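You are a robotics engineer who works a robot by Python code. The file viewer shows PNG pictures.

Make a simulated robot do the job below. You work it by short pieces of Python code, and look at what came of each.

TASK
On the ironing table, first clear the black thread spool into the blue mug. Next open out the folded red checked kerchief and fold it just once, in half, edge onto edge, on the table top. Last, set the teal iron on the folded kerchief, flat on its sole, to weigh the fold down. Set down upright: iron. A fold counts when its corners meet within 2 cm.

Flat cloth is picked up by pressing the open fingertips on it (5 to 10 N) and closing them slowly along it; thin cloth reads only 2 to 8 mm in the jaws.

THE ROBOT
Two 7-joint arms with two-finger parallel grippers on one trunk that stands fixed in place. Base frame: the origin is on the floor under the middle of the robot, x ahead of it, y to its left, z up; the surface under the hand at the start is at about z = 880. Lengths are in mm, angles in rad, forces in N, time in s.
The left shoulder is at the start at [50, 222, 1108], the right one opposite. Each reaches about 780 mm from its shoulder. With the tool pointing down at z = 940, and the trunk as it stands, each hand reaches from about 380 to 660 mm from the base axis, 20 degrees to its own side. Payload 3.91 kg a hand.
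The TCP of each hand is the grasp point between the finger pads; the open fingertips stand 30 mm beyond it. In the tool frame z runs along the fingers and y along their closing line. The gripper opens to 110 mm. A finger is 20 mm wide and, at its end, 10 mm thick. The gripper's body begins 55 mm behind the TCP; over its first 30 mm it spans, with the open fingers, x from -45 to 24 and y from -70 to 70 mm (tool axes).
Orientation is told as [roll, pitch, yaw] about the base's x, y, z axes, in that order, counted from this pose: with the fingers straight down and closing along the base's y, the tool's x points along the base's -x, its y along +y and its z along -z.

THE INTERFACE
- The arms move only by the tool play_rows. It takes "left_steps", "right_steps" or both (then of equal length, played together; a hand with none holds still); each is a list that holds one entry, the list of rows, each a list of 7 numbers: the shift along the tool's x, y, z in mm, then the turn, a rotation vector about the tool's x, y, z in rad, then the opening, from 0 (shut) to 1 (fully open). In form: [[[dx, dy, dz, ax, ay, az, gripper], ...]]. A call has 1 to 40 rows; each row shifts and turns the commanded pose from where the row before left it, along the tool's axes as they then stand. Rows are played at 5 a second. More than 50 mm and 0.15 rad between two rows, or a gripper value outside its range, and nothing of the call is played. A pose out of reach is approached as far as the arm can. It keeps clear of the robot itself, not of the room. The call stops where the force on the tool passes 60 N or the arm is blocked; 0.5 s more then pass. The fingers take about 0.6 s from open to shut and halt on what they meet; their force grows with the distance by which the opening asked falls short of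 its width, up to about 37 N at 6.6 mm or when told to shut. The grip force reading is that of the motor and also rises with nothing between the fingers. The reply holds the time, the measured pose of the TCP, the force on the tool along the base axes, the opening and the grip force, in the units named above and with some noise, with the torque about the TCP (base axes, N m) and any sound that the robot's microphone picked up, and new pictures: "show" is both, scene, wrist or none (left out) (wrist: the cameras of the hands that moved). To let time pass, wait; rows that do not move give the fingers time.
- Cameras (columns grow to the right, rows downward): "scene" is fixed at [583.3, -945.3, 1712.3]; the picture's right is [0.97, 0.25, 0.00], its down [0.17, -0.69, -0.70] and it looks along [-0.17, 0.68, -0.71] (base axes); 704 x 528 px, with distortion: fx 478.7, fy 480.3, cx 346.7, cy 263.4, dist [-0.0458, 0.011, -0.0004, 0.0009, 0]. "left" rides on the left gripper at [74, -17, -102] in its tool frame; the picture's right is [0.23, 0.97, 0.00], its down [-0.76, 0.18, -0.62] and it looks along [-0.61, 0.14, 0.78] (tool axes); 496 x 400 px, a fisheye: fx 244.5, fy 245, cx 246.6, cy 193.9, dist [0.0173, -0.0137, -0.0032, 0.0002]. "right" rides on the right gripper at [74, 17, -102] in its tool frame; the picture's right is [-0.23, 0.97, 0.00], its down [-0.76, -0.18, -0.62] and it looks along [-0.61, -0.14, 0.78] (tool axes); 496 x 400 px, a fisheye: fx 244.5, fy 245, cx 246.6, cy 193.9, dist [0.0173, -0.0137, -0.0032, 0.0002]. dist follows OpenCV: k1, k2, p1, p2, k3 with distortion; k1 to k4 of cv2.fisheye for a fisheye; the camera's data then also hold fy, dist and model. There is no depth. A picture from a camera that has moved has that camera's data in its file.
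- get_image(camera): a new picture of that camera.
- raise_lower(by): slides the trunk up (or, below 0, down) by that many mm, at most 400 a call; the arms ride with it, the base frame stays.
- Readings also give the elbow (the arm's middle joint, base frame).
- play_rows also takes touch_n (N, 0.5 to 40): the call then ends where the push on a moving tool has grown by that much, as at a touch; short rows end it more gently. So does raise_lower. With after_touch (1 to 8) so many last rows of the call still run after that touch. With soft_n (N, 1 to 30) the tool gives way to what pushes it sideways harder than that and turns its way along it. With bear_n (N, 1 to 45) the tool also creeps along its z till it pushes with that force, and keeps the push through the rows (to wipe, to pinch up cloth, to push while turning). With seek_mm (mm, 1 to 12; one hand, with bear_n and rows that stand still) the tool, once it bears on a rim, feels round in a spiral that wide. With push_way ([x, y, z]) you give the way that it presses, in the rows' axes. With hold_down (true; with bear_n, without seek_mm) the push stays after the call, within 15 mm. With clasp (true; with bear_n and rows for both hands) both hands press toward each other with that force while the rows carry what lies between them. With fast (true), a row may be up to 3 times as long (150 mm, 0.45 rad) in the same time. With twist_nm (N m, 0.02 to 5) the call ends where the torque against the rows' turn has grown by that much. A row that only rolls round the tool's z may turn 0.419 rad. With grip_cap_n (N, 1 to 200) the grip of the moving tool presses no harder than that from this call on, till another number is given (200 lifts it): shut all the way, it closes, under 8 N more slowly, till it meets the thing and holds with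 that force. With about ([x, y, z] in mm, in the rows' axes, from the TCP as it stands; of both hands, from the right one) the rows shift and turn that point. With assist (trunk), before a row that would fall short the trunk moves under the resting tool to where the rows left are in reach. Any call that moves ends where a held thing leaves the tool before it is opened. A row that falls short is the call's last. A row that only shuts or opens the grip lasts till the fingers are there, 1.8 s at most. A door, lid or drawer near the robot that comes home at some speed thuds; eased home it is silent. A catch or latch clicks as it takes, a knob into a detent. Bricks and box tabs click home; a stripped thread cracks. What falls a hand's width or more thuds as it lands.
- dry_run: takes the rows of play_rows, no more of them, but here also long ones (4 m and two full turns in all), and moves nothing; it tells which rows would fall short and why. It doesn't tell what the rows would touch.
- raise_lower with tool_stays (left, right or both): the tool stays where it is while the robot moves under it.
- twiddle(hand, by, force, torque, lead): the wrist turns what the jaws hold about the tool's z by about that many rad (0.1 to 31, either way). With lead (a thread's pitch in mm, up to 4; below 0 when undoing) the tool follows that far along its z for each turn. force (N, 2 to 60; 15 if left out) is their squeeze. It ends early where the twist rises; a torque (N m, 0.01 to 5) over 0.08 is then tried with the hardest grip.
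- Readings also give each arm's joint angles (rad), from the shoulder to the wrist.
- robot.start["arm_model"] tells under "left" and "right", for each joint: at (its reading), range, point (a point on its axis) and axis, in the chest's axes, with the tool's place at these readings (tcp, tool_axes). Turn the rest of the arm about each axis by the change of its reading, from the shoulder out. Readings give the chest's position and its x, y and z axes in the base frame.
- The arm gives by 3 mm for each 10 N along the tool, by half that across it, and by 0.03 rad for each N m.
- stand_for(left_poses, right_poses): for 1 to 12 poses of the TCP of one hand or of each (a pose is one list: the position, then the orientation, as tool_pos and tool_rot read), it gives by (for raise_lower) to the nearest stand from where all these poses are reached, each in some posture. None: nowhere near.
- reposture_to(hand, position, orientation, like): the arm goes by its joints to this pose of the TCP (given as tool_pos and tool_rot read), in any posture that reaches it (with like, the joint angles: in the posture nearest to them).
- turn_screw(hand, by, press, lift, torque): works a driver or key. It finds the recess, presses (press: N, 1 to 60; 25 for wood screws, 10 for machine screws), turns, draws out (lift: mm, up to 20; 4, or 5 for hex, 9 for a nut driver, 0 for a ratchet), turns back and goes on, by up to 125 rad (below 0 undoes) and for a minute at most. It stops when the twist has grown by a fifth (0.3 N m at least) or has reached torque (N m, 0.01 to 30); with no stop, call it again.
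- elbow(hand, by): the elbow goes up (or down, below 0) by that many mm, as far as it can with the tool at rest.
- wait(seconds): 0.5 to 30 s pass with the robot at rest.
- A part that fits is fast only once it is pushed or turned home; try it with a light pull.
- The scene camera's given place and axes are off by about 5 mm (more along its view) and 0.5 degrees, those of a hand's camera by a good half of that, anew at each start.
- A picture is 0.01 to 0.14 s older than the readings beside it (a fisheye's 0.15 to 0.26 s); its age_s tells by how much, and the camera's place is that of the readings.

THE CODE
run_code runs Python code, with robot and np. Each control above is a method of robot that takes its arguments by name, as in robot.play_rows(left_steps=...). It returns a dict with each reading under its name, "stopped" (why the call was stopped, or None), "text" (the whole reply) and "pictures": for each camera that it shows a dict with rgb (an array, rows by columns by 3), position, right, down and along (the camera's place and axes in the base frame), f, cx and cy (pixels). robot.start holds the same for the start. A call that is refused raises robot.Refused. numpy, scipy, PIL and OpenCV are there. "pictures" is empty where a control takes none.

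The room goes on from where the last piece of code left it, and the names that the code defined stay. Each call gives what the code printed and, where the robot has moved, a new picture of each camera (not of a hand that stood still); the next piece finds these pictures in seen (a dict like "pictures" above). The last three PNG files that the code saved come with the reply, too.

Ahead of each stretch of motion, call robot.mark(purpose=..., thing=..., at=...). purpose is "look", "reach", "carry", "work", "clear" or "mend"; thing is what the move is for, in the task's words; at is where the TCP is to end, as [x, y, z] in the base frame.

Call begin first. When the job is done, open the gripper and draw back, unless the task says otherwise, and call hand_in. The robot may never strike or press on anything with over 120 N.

Request:
begin()

```text
The code runs in /workdir/runs/start0.
time: 0.0
left_tool_pos: [334.1, -63.3, 1191.3]
left_tool_rot: [0.001, -0.001, 0.002]
left_wrist_force: [-0.7, -0.4, 0.2]
left_ft_torque: [0.0, 0.02, 0.02]
left_width: 110.2
left_grip_force: 0.1
left_joint angles: [2.053, -0.037, -1.183, 1.316, -1.154, 2.011, -1.6]
left_elbow: [308.6, 192.3, 1253.6]
right_tool_pos: [229.9, -330.8, 1224.3]
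right_tool_rot: [-0.001, 0.0, -0.002]
right_wrist_force: [-0.9, 0.0, 0.3]
right_ft_torque: [-0.03, 0.02, 0.07]
right_width: 110.2
right_grip_force: 0.0
right_joint angles: [0.328, 2.18, 0.443, 1.906, -0.667, 1.995, -2.559]
right_elbow: [10.6, -459.6, 1281.9]
trunk travel left (down, up): [-350.0, 132.0]
chest position: [-1.0, 0.7, 1108.5]
chest axes: [[1.0, 0.0, 0.0], [0.0, 1.0, 0.0], [0.0, 0.0, 1.0]]
at 0 s; pictures: scene, right, left
```

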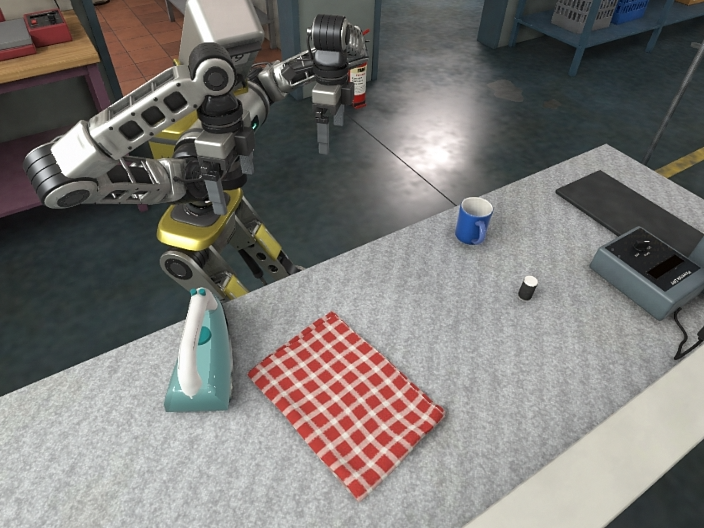

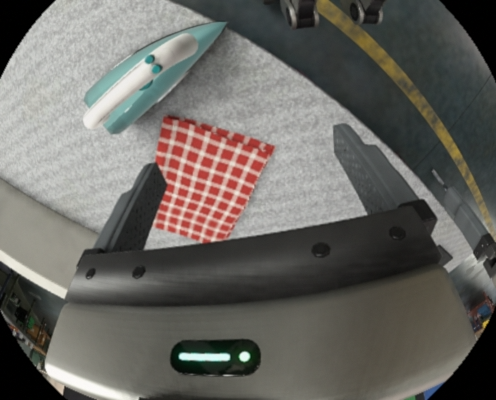

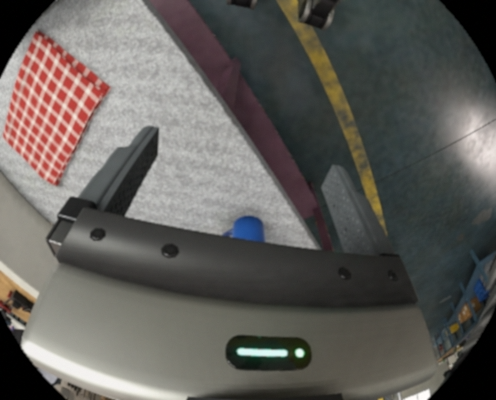

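```python
import cv2, numpy as np
from PIL import Image
S=robot.start
print(S.keys())
for k,v in S['pictures'].items():
    print(k,{a:(b if a!='rgb' else b.shape) for a,b in v.items()})
print(S['arm_model'])
def crop(p,box,sc,name):
    im=Image.fromarray(p['rgb']).crop(box)
    im=im.resize((im.width*sc,im.height*sc),Image.LANCZOS); im.save(name)
P=S['pictures']
crop(P['scene'],(230,290,470,510),5,'a.png')
crop(P['scene'],(140,270,270,430),6,'b.png')
crop(P['right'],(70,0,300,260),4,'c.png')
```

```text
dict_keys(['stopped', 'text', 'time', 'left_tool_pos', 'left_tool_rot', 'left_wrist_force', 'left_ft_torque', 'left_width', 'left_grip_force', 'left_joint angles', 'left_elbow', 'right_tool_pos', 'right_tool_rot', 'right_wrist_force', 'right_ft_torque', 'right_width', 'right_grip_force', 'right_joint angles', 'right_elbow', 'trunk travel left (down, up)', 'chest position', 'chest axes', 'pictures', 'arm_model'])
scene {'position': array([ 583.3, -945.3, 1712.3]), 'right': array([0.9694, 0.2455, 0.    ]), 'down': array([ 0.1748, -0.6904, -0.702 ]), 'along': array([-0.1723,  0.6805, -0.7122]), 'f': 478.7, 'cx': 346.7, 'cy': 263.4, 'fy': 480.3, 'dist': array([-0.0458,  0.011 , -0.0004,  0.0009,  0.    ]), 'model': 'radial', 'age_s': 0.113, 'rgb': (528, 704, 3)}
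right {'position': array([ 156.3, -313.9, 1326.7]), 'right': array([ 0.2276,  0.9738, -0.0014]), 'down': array([ 0.7617, -0.1771,  0.6232]), 'along': array([ 0.6067, -0.1428, -0.782 ]), 'f': 244.5, 'cx': 246.6, 'cy': 193.9, 'fy': 245.0, 'dist': array([ 0.0173, -0.0137, -0.0032,  0.0002]), 'model': 'fisheye', 'age_s': 0.186, 'rgb': (400, 496, 3)}
left {'position': array([ 262.1,  -80.7, 1293.9]), 'right': array([-2.267e-01,  9.739e-01,  5.000e-04]), 'down': array([0.7611, 0.1768, 0.624 ]), 'along': array([ 0.6077,  0.1418, -0.7814]), 'f': 244.5, 'cx': 246.6, 'cy': 193.9, 'fy': 245.0, 'dist': array([ 0.0173, -0.0137, -0.0032,  0.0002]), 'model': 'fisheye', 'age_s': 0.215, 'rgb': (400, 496, 3)}
{'left': {'at': [2.05163, -0.0363, -1.18403, 1.31563, -1.15366, 2.00992, -1.59994], 'range': [[-1.15192, 2.96706], [-0.40143, 2.56563], [-2.56563, 2.56563], [0.03491, 2.51327], [-2.86234, 2.86234], [-2.00713, 2.00713], [-3.00197, 3.00197]], 'point': [[50.0, 157.8, 0.0], [50.0, 222.2, 0.0], [129.1, 219.0, 41.3], [309.6, 192.9, 143.9], [330.2, 113.5, 190.5], [335.2, -63.7, 273.7], [335.3, -63.7, 218.7]], 'axis': [[0.0, -1.0, 0.0], [-0.4626, 0.0, 0.8866], [-0.886, 0.0363, -0.4622], [0.4162, -0.3769, -0.8275], [-0.026, 0.9047, -0.4252], [0.9996, 0.0288, 0.0001], [-0.0001, 0.0, 1.0]], 'slides': [False, False, False, False, False, False, False], 'tcp': [335.3, -63.7, 83.7], 'tool_axes': [[-1.0, 0.0003, -0.0001], [0.0003, 1.0, 0.0], [0.0001, 0.0, -1.0]]}, 'right': {'at': [0.32795, 2.17922, 0.44331, 1.90607, -0.66654, 1.99474, -2.55918], 'range': [[-1.15192, 2.96706], [-0.40143, 2.56563], [-2.56563, 2.56563], [0.03491, 2.51327], [-2.86234, 2.86234], [-2.00713, 2.00713], [-3.00197, 3.00197]], 'point': [[50.0, -157.8, 0.0], [50.0, -222.2, 0.0], [33.6, -295.5, 48.3], [10.0, -461.5, 173.5], [81.6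, -429.2, 225.8], [230.6, -331.0, 306.3], [230.6, -331.0, 251.3]], 'axis': [[0.0, -1.0, 0.0], [-0.9467, 0.0, -0.3222], [-0.1841, -0.8206, 0.5411], [-0.6449, 0.5163, 0.5635], [0.7611, 0.5015, 0.4115], [-0.5502, 0.835, 0.0], [0.0002, 0.0001, -1.0]], 'slides': [False, False, False, False, False, False, False], 'tcp': [230.7, -331.0, 116.3], 'tool_axes': [[-1.0, -0.0002, -0.0002], [-0.0002, 1.0, 0.0001], [0.0002, 0.0001, -1.0]]}}
at 0 s; pictures: a.png, b.png, c.png
```

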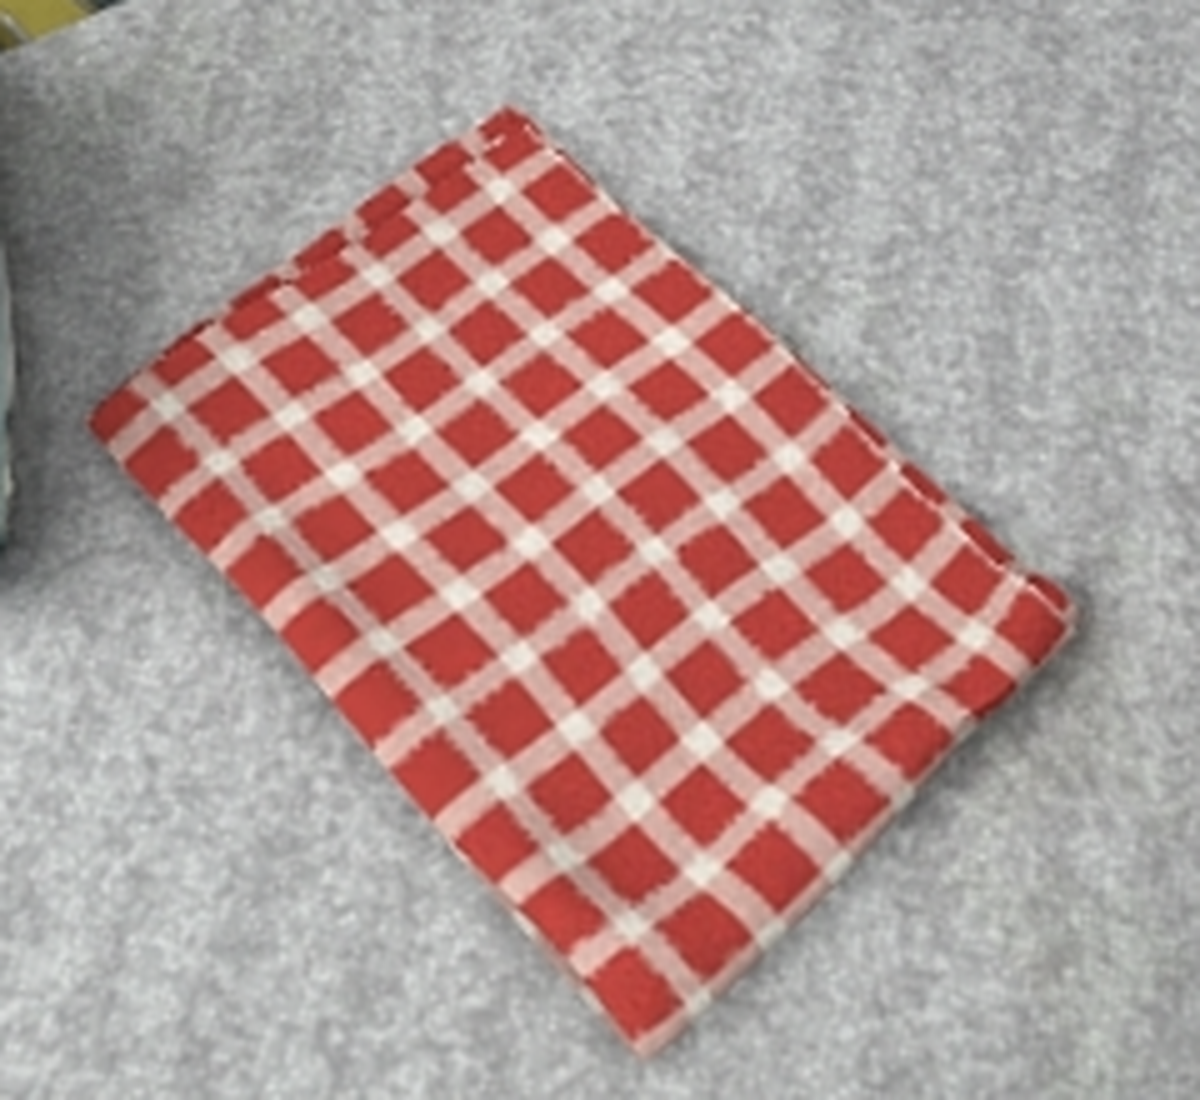

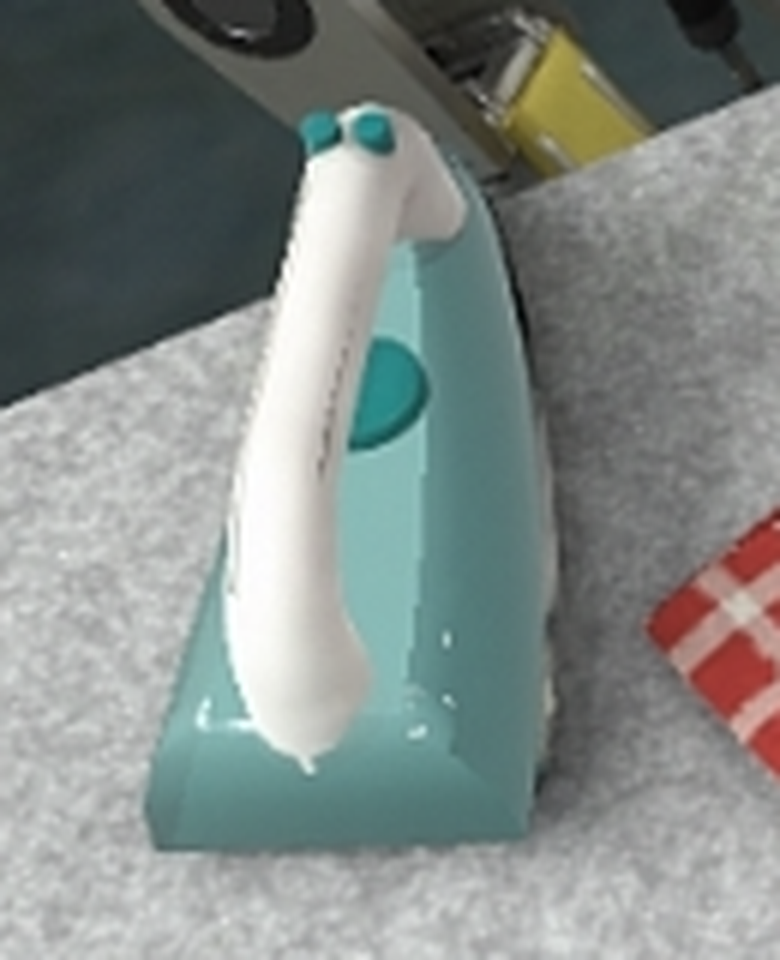

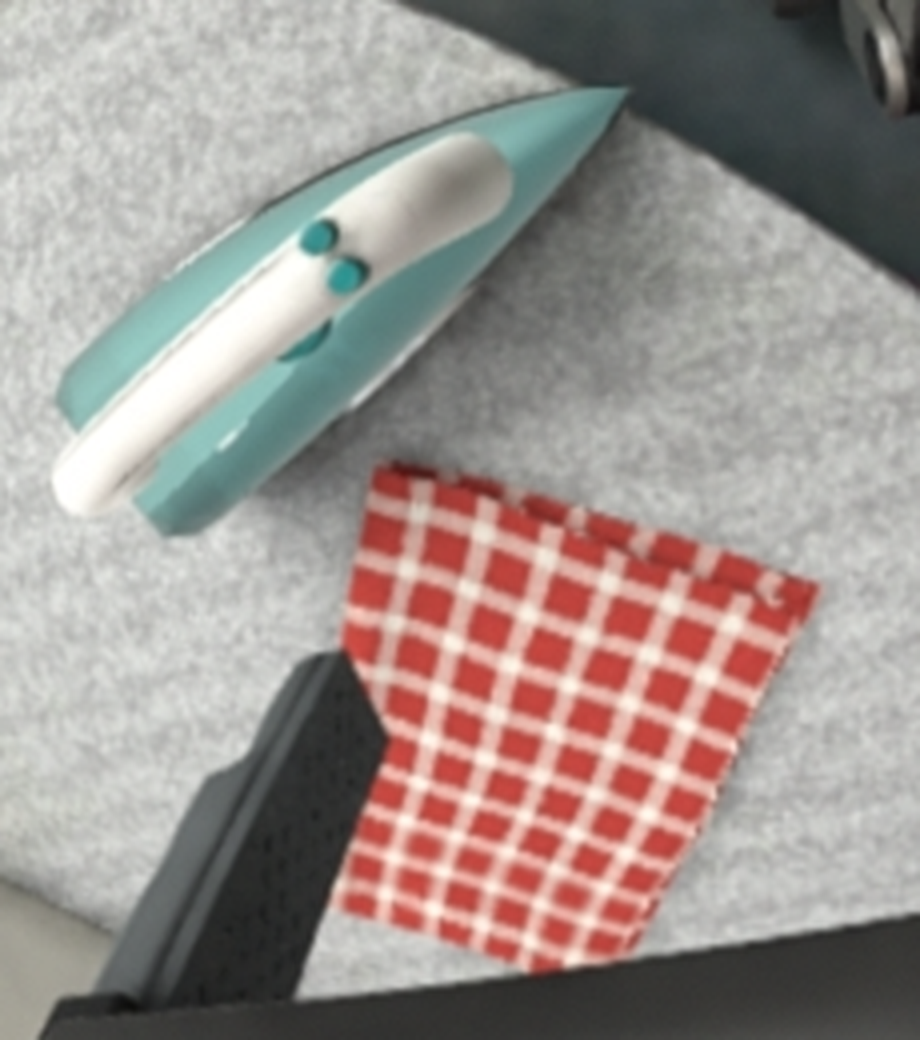

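```python
from scipy.spatial.transform import Rotation as Rot
def Kof(p): return np.array([[p['f'],0,p['cx']],[0,p['fy'],p['cy']],[0,0,1.]])
def Rof(p): return np.array([p['right'],p['down'],p['along']])
def ray(p,uv):
    uv=np.array(uv,float).reshape(-1,1,2)
    if p['model']=='fisheye': n=cv2.fisheye.undistortPoints(uv,Kof(p),np.array(p['dist']))
    else: n=cv2.undistortPoints(uv,Kof(p),np.array(p['dist']))
    n=n.reshape(-1,2); d=np.c_[n,np.ones(len(n))]@Rof(p)
    return d/np.linalg.norm(d,axis=1)[:,None]
def onz(p,uv,z):
    d=ray(p,uv); o=np.array(p['position'])
    return (o+d*((z-o[2])/d[:,2])[:,None]).squeeze()
def proj(p,X):
    X=np.array(X,float).reshape(-1,3); c=(X-p['position'])@Rof(p).T
    if p['model']=='fisheye':
        r=np.hypot(c[:,0],c[:,1]); th=np.arctan2(r,c[:,2]); k=p['dist']
        td=th*(1+k[0]*th**2+k[1]*th**4+k[2]*th**6+k[3]*th**8)
        s=td/np.maximum(r,1e-9); x=c[:,0]*s; y=c[:,1]*s
    else:
        a=c[:,0]/c[:,2]; b=c[:,1]/c[:,2]; r2=a*a+b*b; k1,k2,p1,p2,k3=p['dist']
        f=1+k1*r2+k2*r2**2+k3*r2**3
        x=a*f+2*p1*a*b+p2*(r2+2*a*a); y=b*f+p1*(r2+2*b*b)+2*p2*a*b
    return np.c_[p['f']*x+p['cx'],p['fy']*y+p['cy']].squeeze()
def tri(obs):
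    A=np.zeros((3,3));b=np.zeros(3)
    for p,uv in obs:
        d=ray(p,uv)[0]; M=np.eye(3)-np.outer(d,d); A+=M; b+=M@p['position']
    X=np.linalg.solve(A,b)
    res=[np.linalg.norm(np.cross(X-p['position'],ray(p,uv)[0])) for p,uv in obs]
    return X,res
def topview(p,xr,yr,z,sc,name=None,grid=50):
    # image: up = +x, left = +y
    H=int((xr[1]-xr[0])*sc); W=int((yr[1]-yr[0])*sc)
    xs=xr[1]-np.arange(H)/sc; ys=yr[1]-np.arange(W)/sc
    X,Y=np.meshgrid(xs,ys,indexing='ij')
    uv=proj(p,np.c_[X.ravel(),Y.ravel(),np.full(X.size,z)]).reshape(H,W,2).astype(np.float32)
    im=cv2.remap(p['rgb'],uv[...,0],uv[...,1],cv2.INTER_CUBIC)
    if grid:
        for x in range(int(np.ceil(xr[0]/grid))*grid,int(xr[1])+1,grid):
            r=int((xr[1]-x)*sc); o=im.copy(); cv2.line(o,(0,r),(W,r),(0,0,255),1); im=cv2.addWeighted(o,.35,im,.65,0); cv2.putText(im,str(x),(2,r-2),0,0.45,(255,255,0),1)
        for y in range(int(np.ceil(yr[0]/grid))*grid,int(yr[1])+1,grid):
            c=int((yr[1]-y)*sc); o=im.copy(); cv2.line(o,(c,0),(c,H),(0,0,255),1); im=cv2.addWeighted(o,.35,im,.65,0); cv2.putText(im,str(y),(c+2,12),0,0.45,(255,255,0),1)
    if name: Image.fromarray(im).save(name)
    return im
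topview(P['scene'],(0,1100),(-900,600),880,0.9,'a.png',100)
topview(P['scene'],(250,720),(-600,-130),880,2.2,'b.png')
topview(P['right'],(250,720),(-600,-130),880,2.2,'c.png')
print(tri([(P['scene'],(230+510/5,290+105/5)),(P['right'],(70+820/4,583/4))]))
print(tri([(P['scene'],(230+90/5,290+420/5)),(P['right'],(70+375/4,467/4))]))
print(tri([(P['scene'],(230+510/5,290+105/5)),(P['left'],(109,87))]))
```

```text
(array([ 388.64584491, -309.89387074,  889.86986396]), [np.float64(0.5127275345642991), np.float64(0.5127275345642209)])
(array([ 272.13660389, -505.15966852,  893.38309837]), [np.float64(0.4837450462149677), np.float64(0.48374504621496617)])
(array([ 391.38311561, -305.79223715,  887.20072018]), [np.float64(3.4249307703679484), np.float64(3.4249307703681193)])
at 0 s; pictures: a.png, b.png, c.png
```

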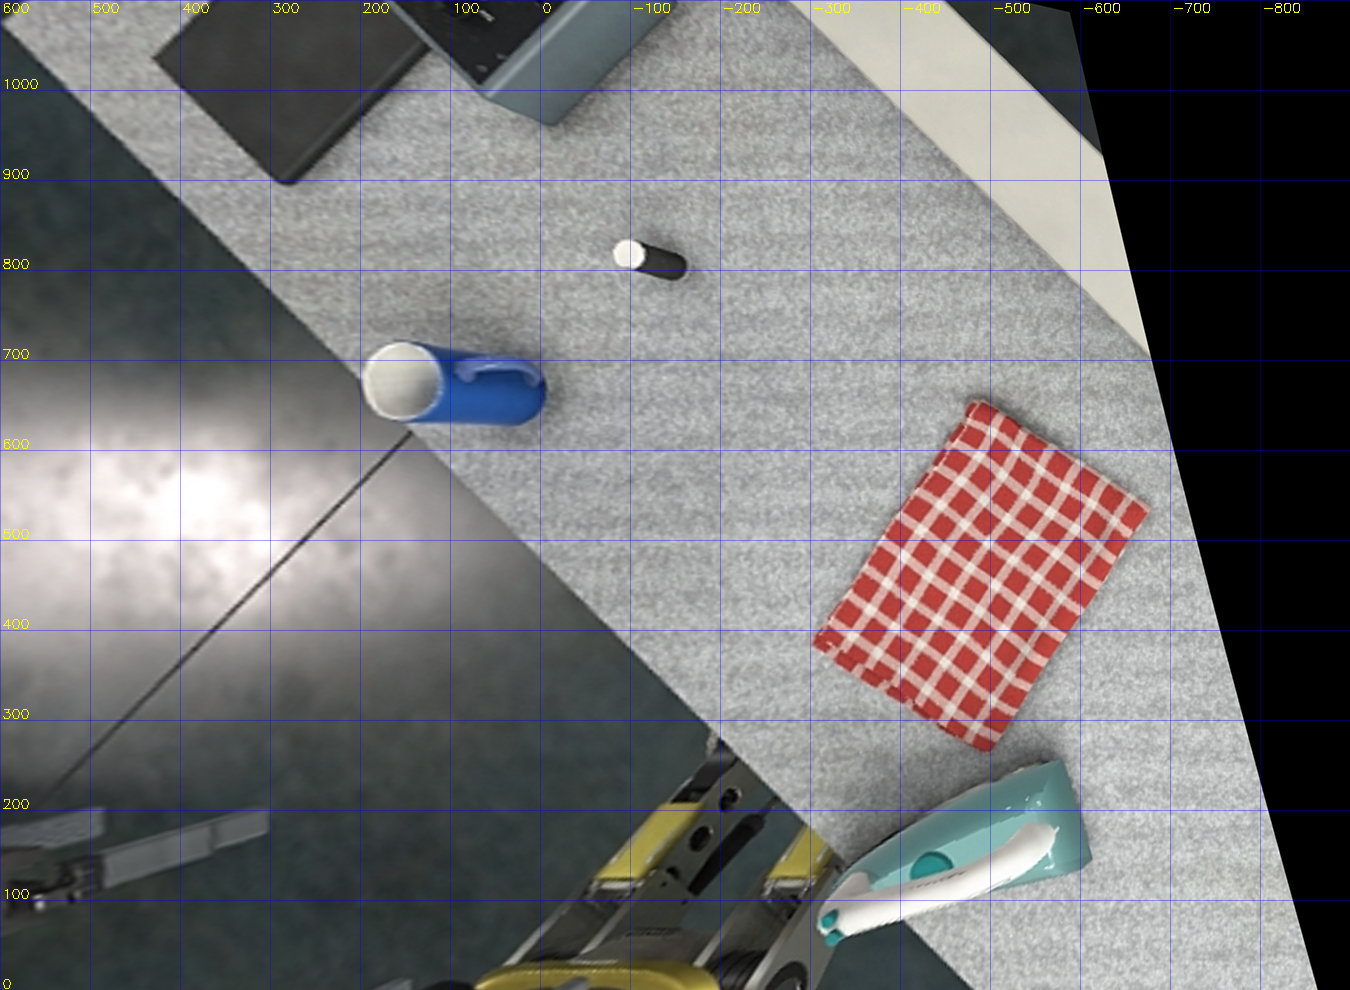

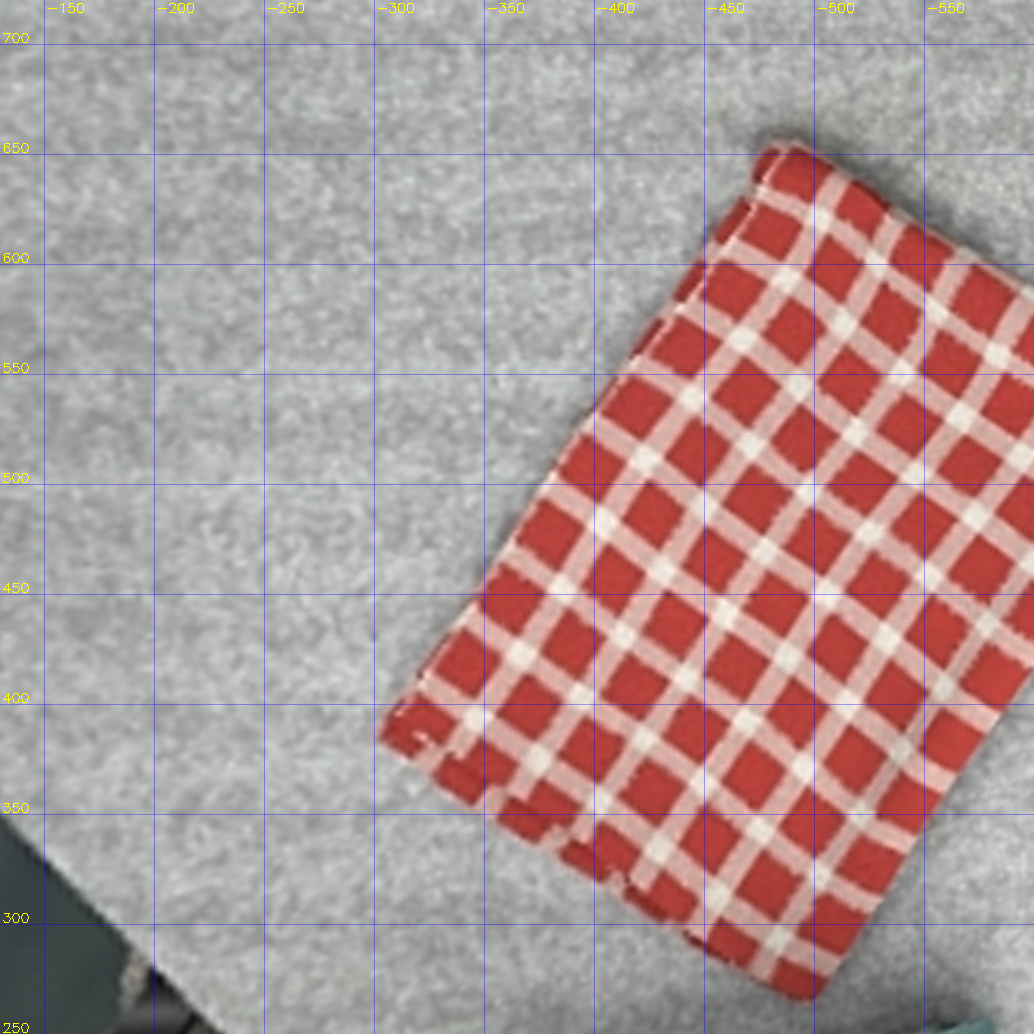

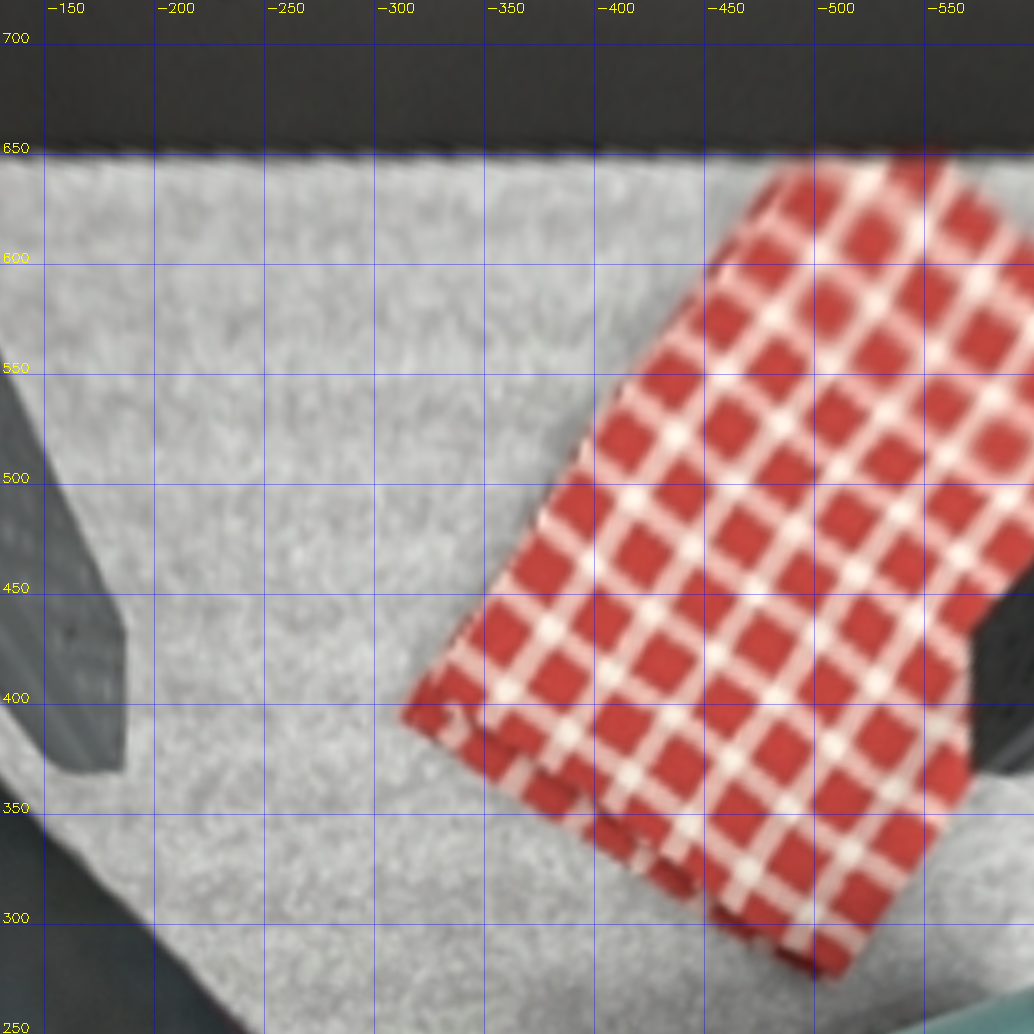

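```python
def avg(cam,n=8):
    ps=[robot.get_image(camera=cam) for _ in range(n)]
    ps=[q['pictures'][cam] if 'pictures' in q else q for q in ps]
    p=dict(ps[-1]); p['rgb']=np.clip(np.mean([q['rgb'].astype(float) for q in ps],0),0,255).astype(np.uint8)
    return p
sc0=avg('scene',10); r0=avg('right',10); l0=avg('left',10)
crop(sc0,(370,370,460,460),12,'a.png')
crop(sc0,(240,300,360,400),10,'b.png')
crop(sc0,(290,420,410,510),10,'c.png')
```

```text
at 0 s; pictures: a.png, b.png, c.png
```

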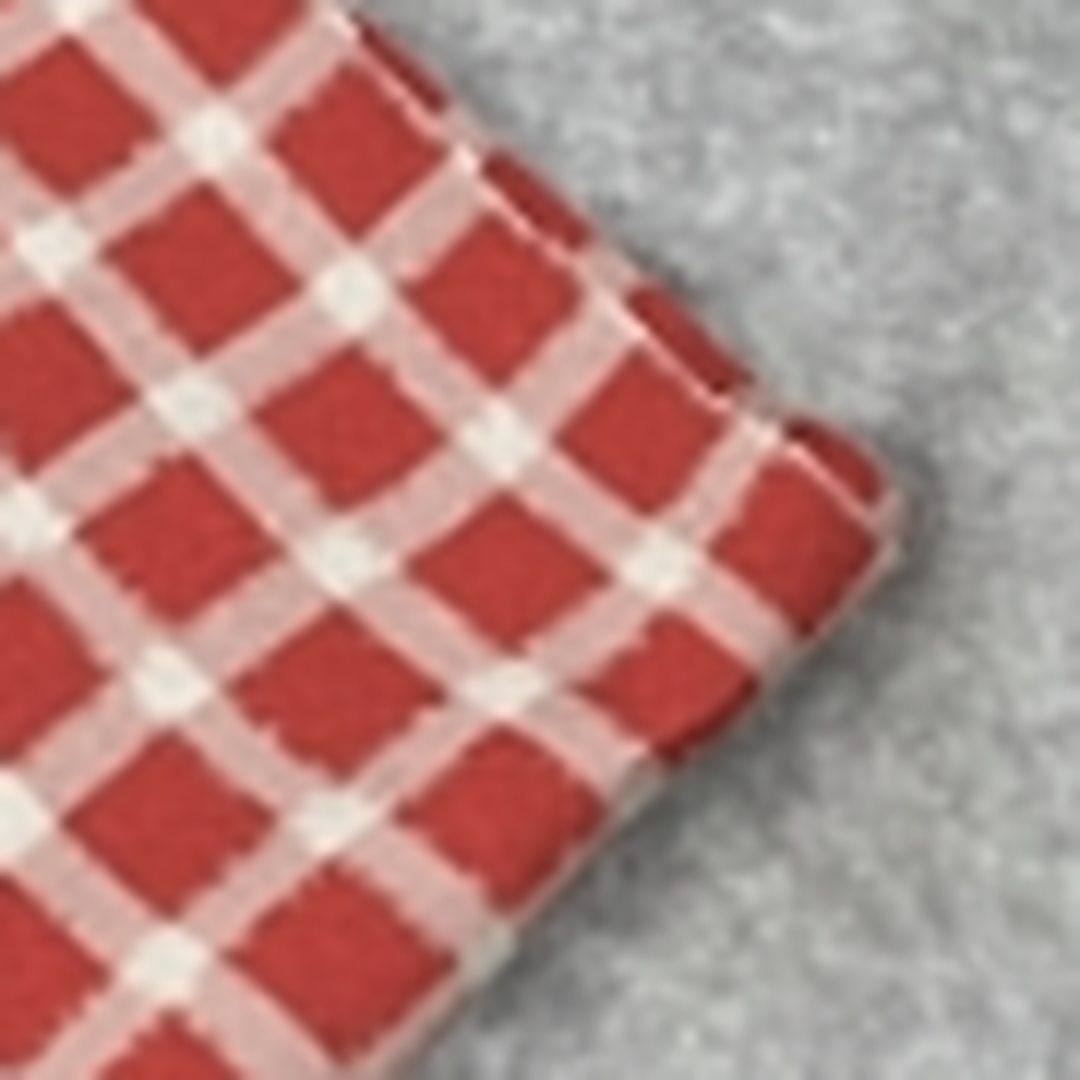

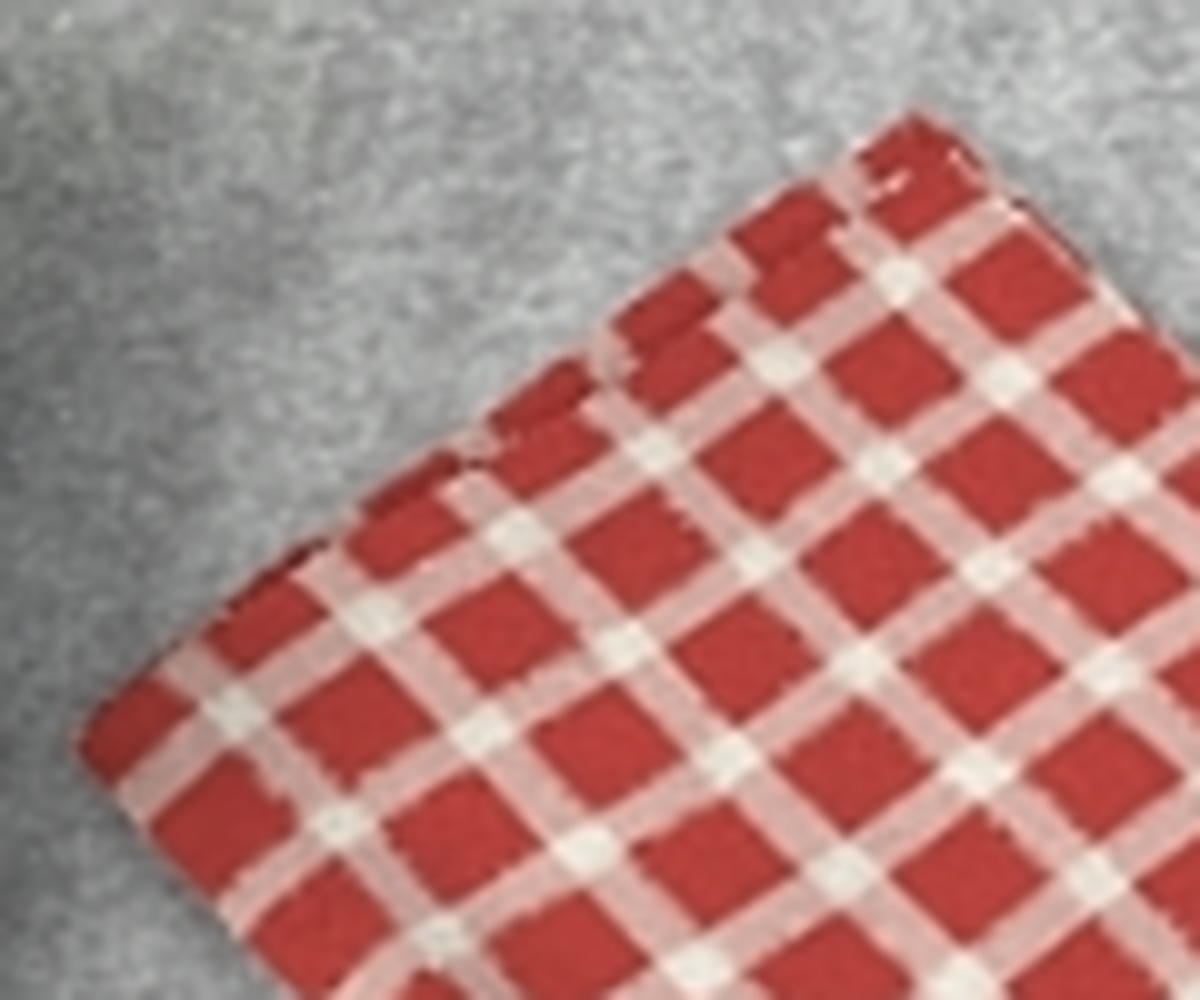

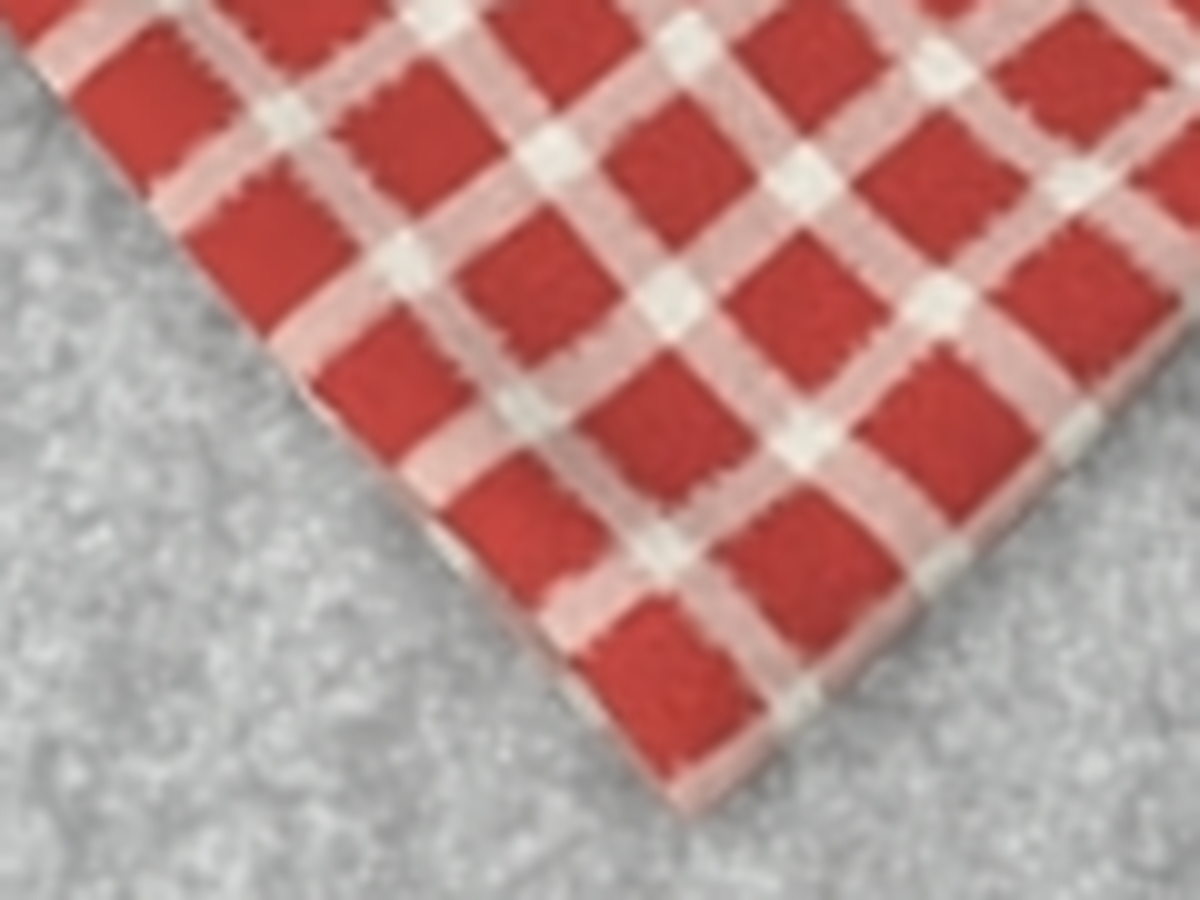

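```python
xr=(200,700); yr=(-760,-200); s=2.0
ts=topview(sc0,xr,yr,880,s,None,0); tr=topview(r0,xr,yr,880,s,None,0); tl=topview(l0,xr,yr,880,s,None,0)
Image.fromarray(ts).save('a.png'); Image.fromarray(tr).save('b.png')
def whites(t):
    g=cv2.GaussianBlur(t[...,1].astype(np.float32),(0,0),4)
    red=((t[...,0].astype(int)-t[...,1])>50).astype(np.uint8)
    m=cv2.morphologyEx(red,cv2.MORPH_CLOSE,np.ones((45,45),np.uint8)); m=cv2.erode(m,np.ones((15,15),np.uint8))
    mx=cv2.dilate(g,np.ones((35,35),np.uint8))
    rr,cc=np.where((g==mx)&(m>0)&(g>190))
    return np.c_[xr[1]-rr/s,yr[1]-cc/s]
ws=whites(ts); wr=whites(tr)
print(len(ws),len(wr))
out=[]
for w in ws:
    d=np.linalg.norm(wr-(w+np.array([10,-12])),axis=1); j=d.argmin()
    if d[j]<16:
        X,res=tri([(sc0,proj(sc0,[*w,880])),(r0,proj(r0,[*wr[j],880]))]); out.append([*X,res[0]])
out=np.array(out)
im=ts.copy()
for X in out:
    q=onz(sc0,proj(sc0,X[:3]),880)
    cv2.putText(im,'%.0f'%X[2],(int((yr[1]-q[1])*s)-14,int((xr[1]-q[0])*s)+5),0,0.55,(0,0,160),2)
Image.fromarray(im).save('a.png'); print(np.round(out[:,3],1))
crop(sc0,(440,180,560,310),8,'c.png')
```

```text
54 49
[1.3 1.5 1.4 1.3 1.5 1.3 1.7 1.3 1.3 1.4 1.2 1.3 1.3 1.1 1.5 1.1 1.3 1.4
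 0.8 1.6 0.9 1.2 1.1 0.6 1.2 0.9 0.5 0.7 0.3 0.5 0.8 0.5 0.3 0.8 0.4 0.3
 0.5 0.2 0.2 0.1 0.2 0.2 0.1 0.1 0.1 0.5 0.  0.4 0.5]
at 0 s; pictures: b.png, a.png, c.png
```

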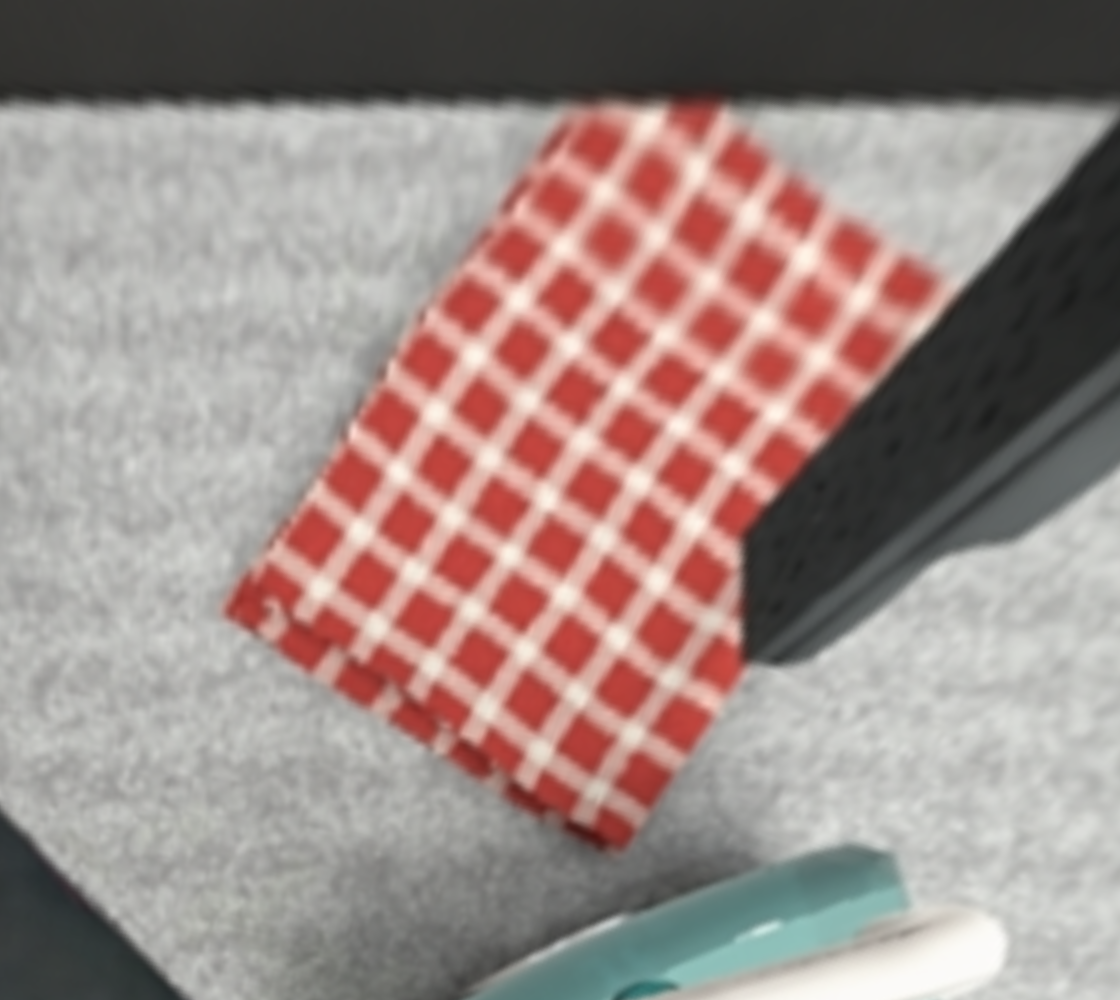

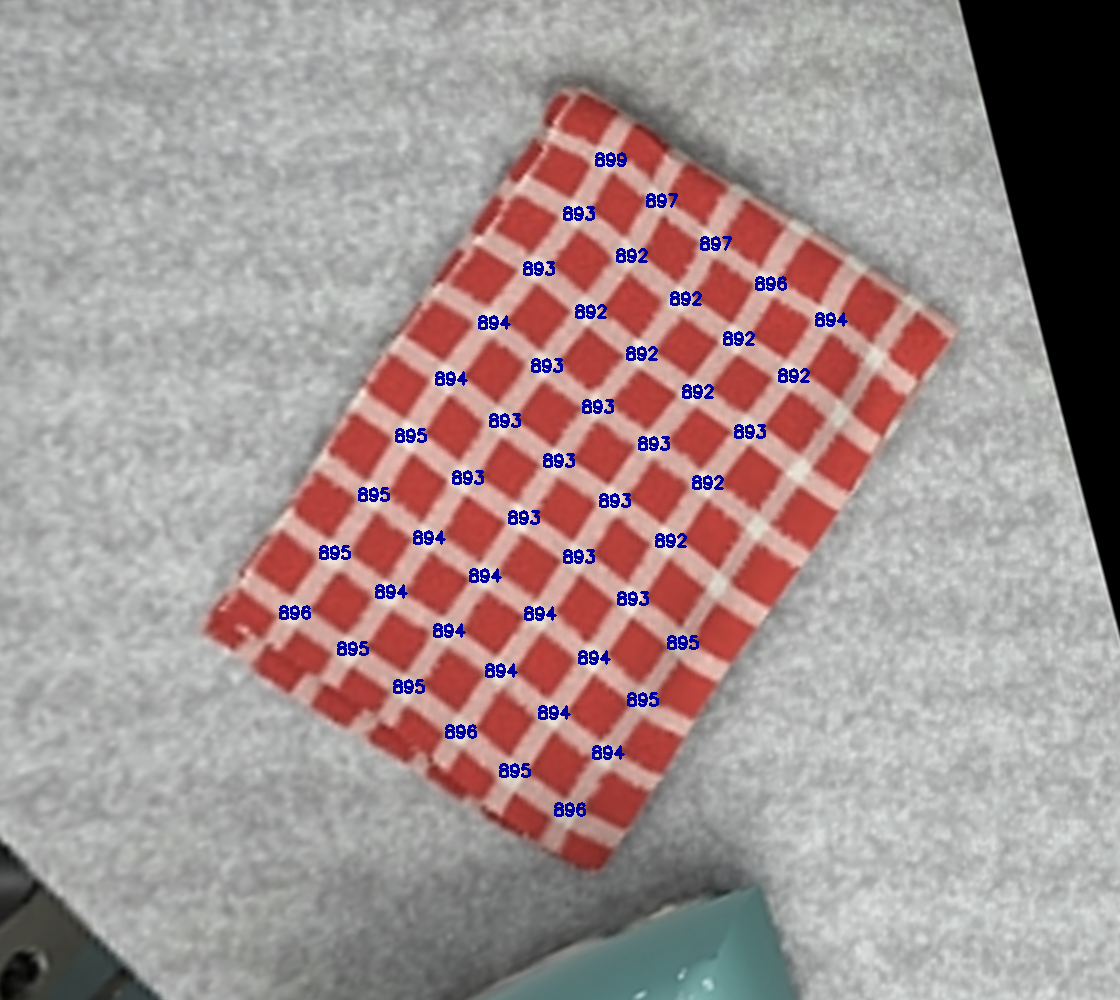

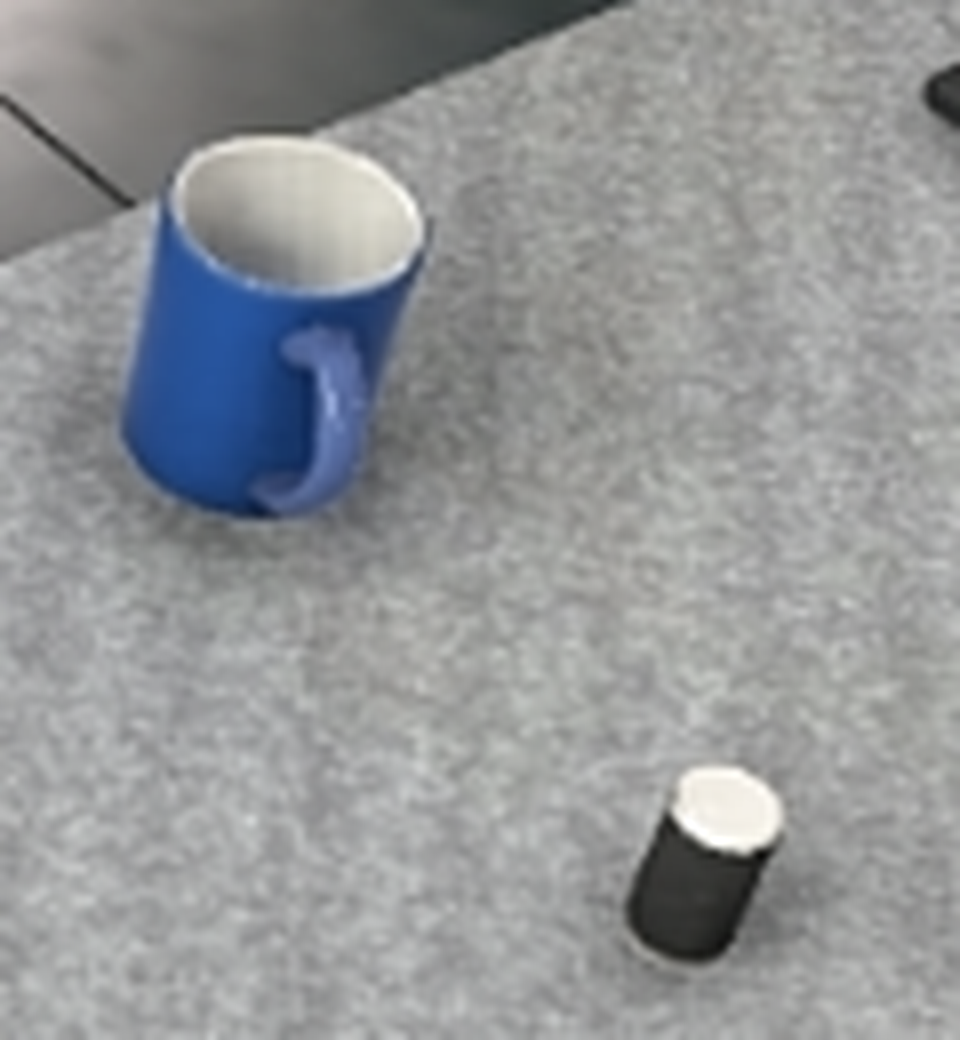

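```python
def patch(p,c,z,h=40,s=1.0):
    t=topview(p,(c[0]-h,c[0]+h),(c[1]-h,c[1]+h),z,s,None,0).astype(np.float32).mean(2)
    return cv2.GaussianBlur(t,(0,0),1.5*s)-cv2.GaussianBlur(t,(0,0),8*s)
def match(p,q,c,z=880,h=40,m=25):
    a=patch(p,c,z,h); b=patch(q,c,z,h+m)
    r=cv2.matchTemplate(b,a,cv2.TM_CCOEFF_NORMED); i,j=np.unravel_index(r.argmax(),r.shape)
    di=dj=0
    if 0<i<r.shape[0]-1 and 0<j<r.shape[1]-1:
        di=.5*(r[i-1,j]-r[i+1,j])/(r[i-1,j]-2*r[i,j]+r[i+1,j]); dj=.5*(r[i,j-1]-r[i,j+1])/(r[i,j-1]-2*r[i,j]+r[i,j+1])
    c2=np.array([c[0]-(i+di-m),c[1]-(j+dj-m),z])
    X,res=tri([(p,proj(p,[*c,z])),(q,proj(q,c2))])
    return r.max(),np.round(c2[:2]-c,1),np.round(X,1),round(res[0],1)
for c in [(290,-330),(480,-280),(560,-330),(420,-230),(540,-230),(150,-650),(300,-640)]:
    print('R',c,match(sc0,r0,np.array(c)))
for c in [(290,-330),(480,-280),(420,-230),(540,-230),(520,-120),(570,-50),(450,-130)]:
    print('L',c,match(sc0,l0,np.array(c)))
# spool & mug
top=(440+727/8-.5,180+808/8-.5); 
for z in (920,925,930,935): print(z,onz(sc0,top,z))
print('spool base front', onz(sc0,(440+678/8-.5,180+968/8-.5),880))
print('mug rim', [ (z,np.round(onz(sc0,(440+300/8-.5,180+215/8-.5),z))) for z in (970,975,980,985)])
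print('mug base front', onz(sc0,(440+225/8-.5,180+517/8-.5),880))
```

```text
R (290, -330) (np.float32(0.92970955), array([ 8.7, -7.7]), array([ 294.5, -337.6,  891.1]), np.float64(0.8))
R (480, -280) (np.float32(0.88294506), array([ 7.7, -9.1]), array([ 480.9, -289. ,  890.2]), np.float64(0.8))
R (560, -330) (np.float32(0.85131377), array([ 6.4, -9.2]), array([ 559.6, -337.8,  888.8]), np.float64(1.2))
R (420, -230) (np.float32(0.9132782), array([ 8.6, -9. ]), array([ 422.1, -240.5,  891.6]), np.float64(0.5))
R (540, -230) (np.float32(0.88236696), array([ 7.7, -9.4]), array([ 540. , -240.2,  890.2]), np.float64(1.2))
R (150, -650) (np.float32(0.4209062), array([ 5.8, -6.1]), array([ 154.7, -652. ,  886.5]), np.float64(1.3))
R (300, -640) (np.float32(0.59363616), array([ 4.1, -7.4]), array([ 302.1, -642.5,  886.5]), np.float64(0.1))
L (290, -330) (np.float32(0.9104131), array([12.1, -2.8]), array([ 296.8, -332. ,  884.4]), np.float64(5.3))
L (480, -280) (np.float32(0.3235462), array([10.6, -3.7]), array([ 483.8, -282.1,  885.7]), np.float64(3.7))
L (420, -230) (np.float32(0.5934821), array([11.6, -4.5]), array([ 424.9, -233.4,  886.9]), np.float64(4.1))
L (540, -230) (np.float32(0.1671868), array([13.2, -3.9]), array([ 543.7, -232.7,  887.2]), np.float64(4.2))
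L (520, -120) (np.float32(0.8992249), array([12.5, -6. ]), array([ 523.1, -126.4,  889.4]), np.float64(3.2))
L (570, -50) (np.float32(0.88914466), array([13.2, -6.7]), array([571.9, -58.8, 890.8]), np.float64(2.6))
L (450, -130) (np.float32(0.9116821), array([13.1, -5.7]), array([ 454.6, -136.2,  889.5]), np.float64(4.0))
920 [ 806.81755066 -138.9521653   920.        ]
925 [ 805.40698932 -144.04081754  925.        ]
930 [ 803.99642797 -149.12946979  930.        ]
935 [ 802.58586663 -154.21812203  935.        ]
spool base front [ 803.44380904 -165.54372572  880.        ]
mug rim [(970, array([668.,  35., 970.])), (975, array([667.,  28., 975.])), (980, array([667.,  21., 980.])), (985, array([666.,  15., 985.]))]
mug base front [663.73843533  -7.82008765 880.        ]
at 0 s; pictures: none, as the robot has not moved
```

```python
from scipy.optimize import least_squares
AM=S['arm_model']
R0=np.diag([-1.,1,-1])
def rpy2R(r): return Rot.from_euler('xyz',r).as_matrix()@R0
def R2rpy(R): return Rot.from_matrix(R@R0.T).as_euler('xyz')
def fk(h,q,chest=(0,0,1108.5),full=False):
    m=AM[h]; R=np.eye(3); t=np.zeros(3); pts=[]
    for i in range(7):
        a=np.array(m['axis'][i]); a=a/np.linalg.norm(a); p=np.array(m['point'][i])
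        pts.append(R@p+t+chest)
        Ri=Rot.from_rotvec(a*(q[i]-m['at'][i])).as_matrix()
        t=t+R@(p-Ri@p); R=R@Ri
    T=np.array(m['tool_axes']).T
    if full: return R@np.array(m['tcp'])+t+chest,R@T,np.array(pts)
    return R@np.array(m['tcp'])+t+chest,R@T
def ik(h,p,R,q0,chest=(0,0,1108.5),w=0.5):
    lo,hi=np.array(AM[h]['range']).T
    q0=np.clip(q0,lo+.011,hi-.011)
    def f(q):
        a,b=fk(h,q,chest); return np.r_[a-p,300*Rot.from_matrix(b@R.T).as_rotvec(),w*(q-q0)]
    r=least_squares(f,q0,bounds=(lo+.01,hi-.01),max_nfev=60)
    return r.x,np.linalg.norm(r.fun[:6])
def toolR(az,tilt,roll=0):
    # tool z leans by tilt from straight down toward azimuth az; roll=0: camera on the side facing away from az (below), roll=pi: camera on top
    return Rot.from_euler('z',az).as_matrix()@Rot.from_euler('y',-tilt).as_matrix()@R0@Rot.from_euler('z',roll).as_matrix()
print(fk('right',S['right_joint angles']))
d=np.radians
for tilt in (50,55,60,65,70,75):
  for roll in (np.pi,):
    R=toolR(d(5.5),d(tilt),roll); tip=np.array([804,-150,912.]); p=tip-15*R[:,2]
    r=robot.stand_for(right_poses=[[*p,*R2rpy(R)]])
    print(tilt,np.round(p),r)
```

```text
(array([ 230.68792428, -331.09634882, 1224.85116503]), array([[-9.99999842e-01,  6.27809595e-04,  4.50597347e-05],
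       [ 6.27742911e-04,  9.99999298e-01, -1.02938389e-03],
       [-4.56859391e-05, -1.02931540e-03, -9.99999494e-01]]))
50 [ 793. -151.  922.] {'stopped': None, 'text': 'by: None', 'by': None, 'pictures': {}}
55 [ 792. -151.  921.] {'stopped': None, 'text': 'by: None', 'by': None, 'pictures': {}}
60 [ 791. -151.  920.] {'stopped': None, 'text': 'by: None', 'by': None, 'pictures': {}}
65 [ 790. -151.  918.] {'stopped': None, 'text': 'by: None', 'by': None, 'pictures': {}}
70 [ 790. -151.  917.] {'stopped': None, 'text': 'by: None', 'by': None, 'pictures': {}}
75 [ 790. -151.  916.] {'stopped': None, 'text': 'by: None', 'by': None, 'pictures': {}}
at 0 s; pictures: scene
```

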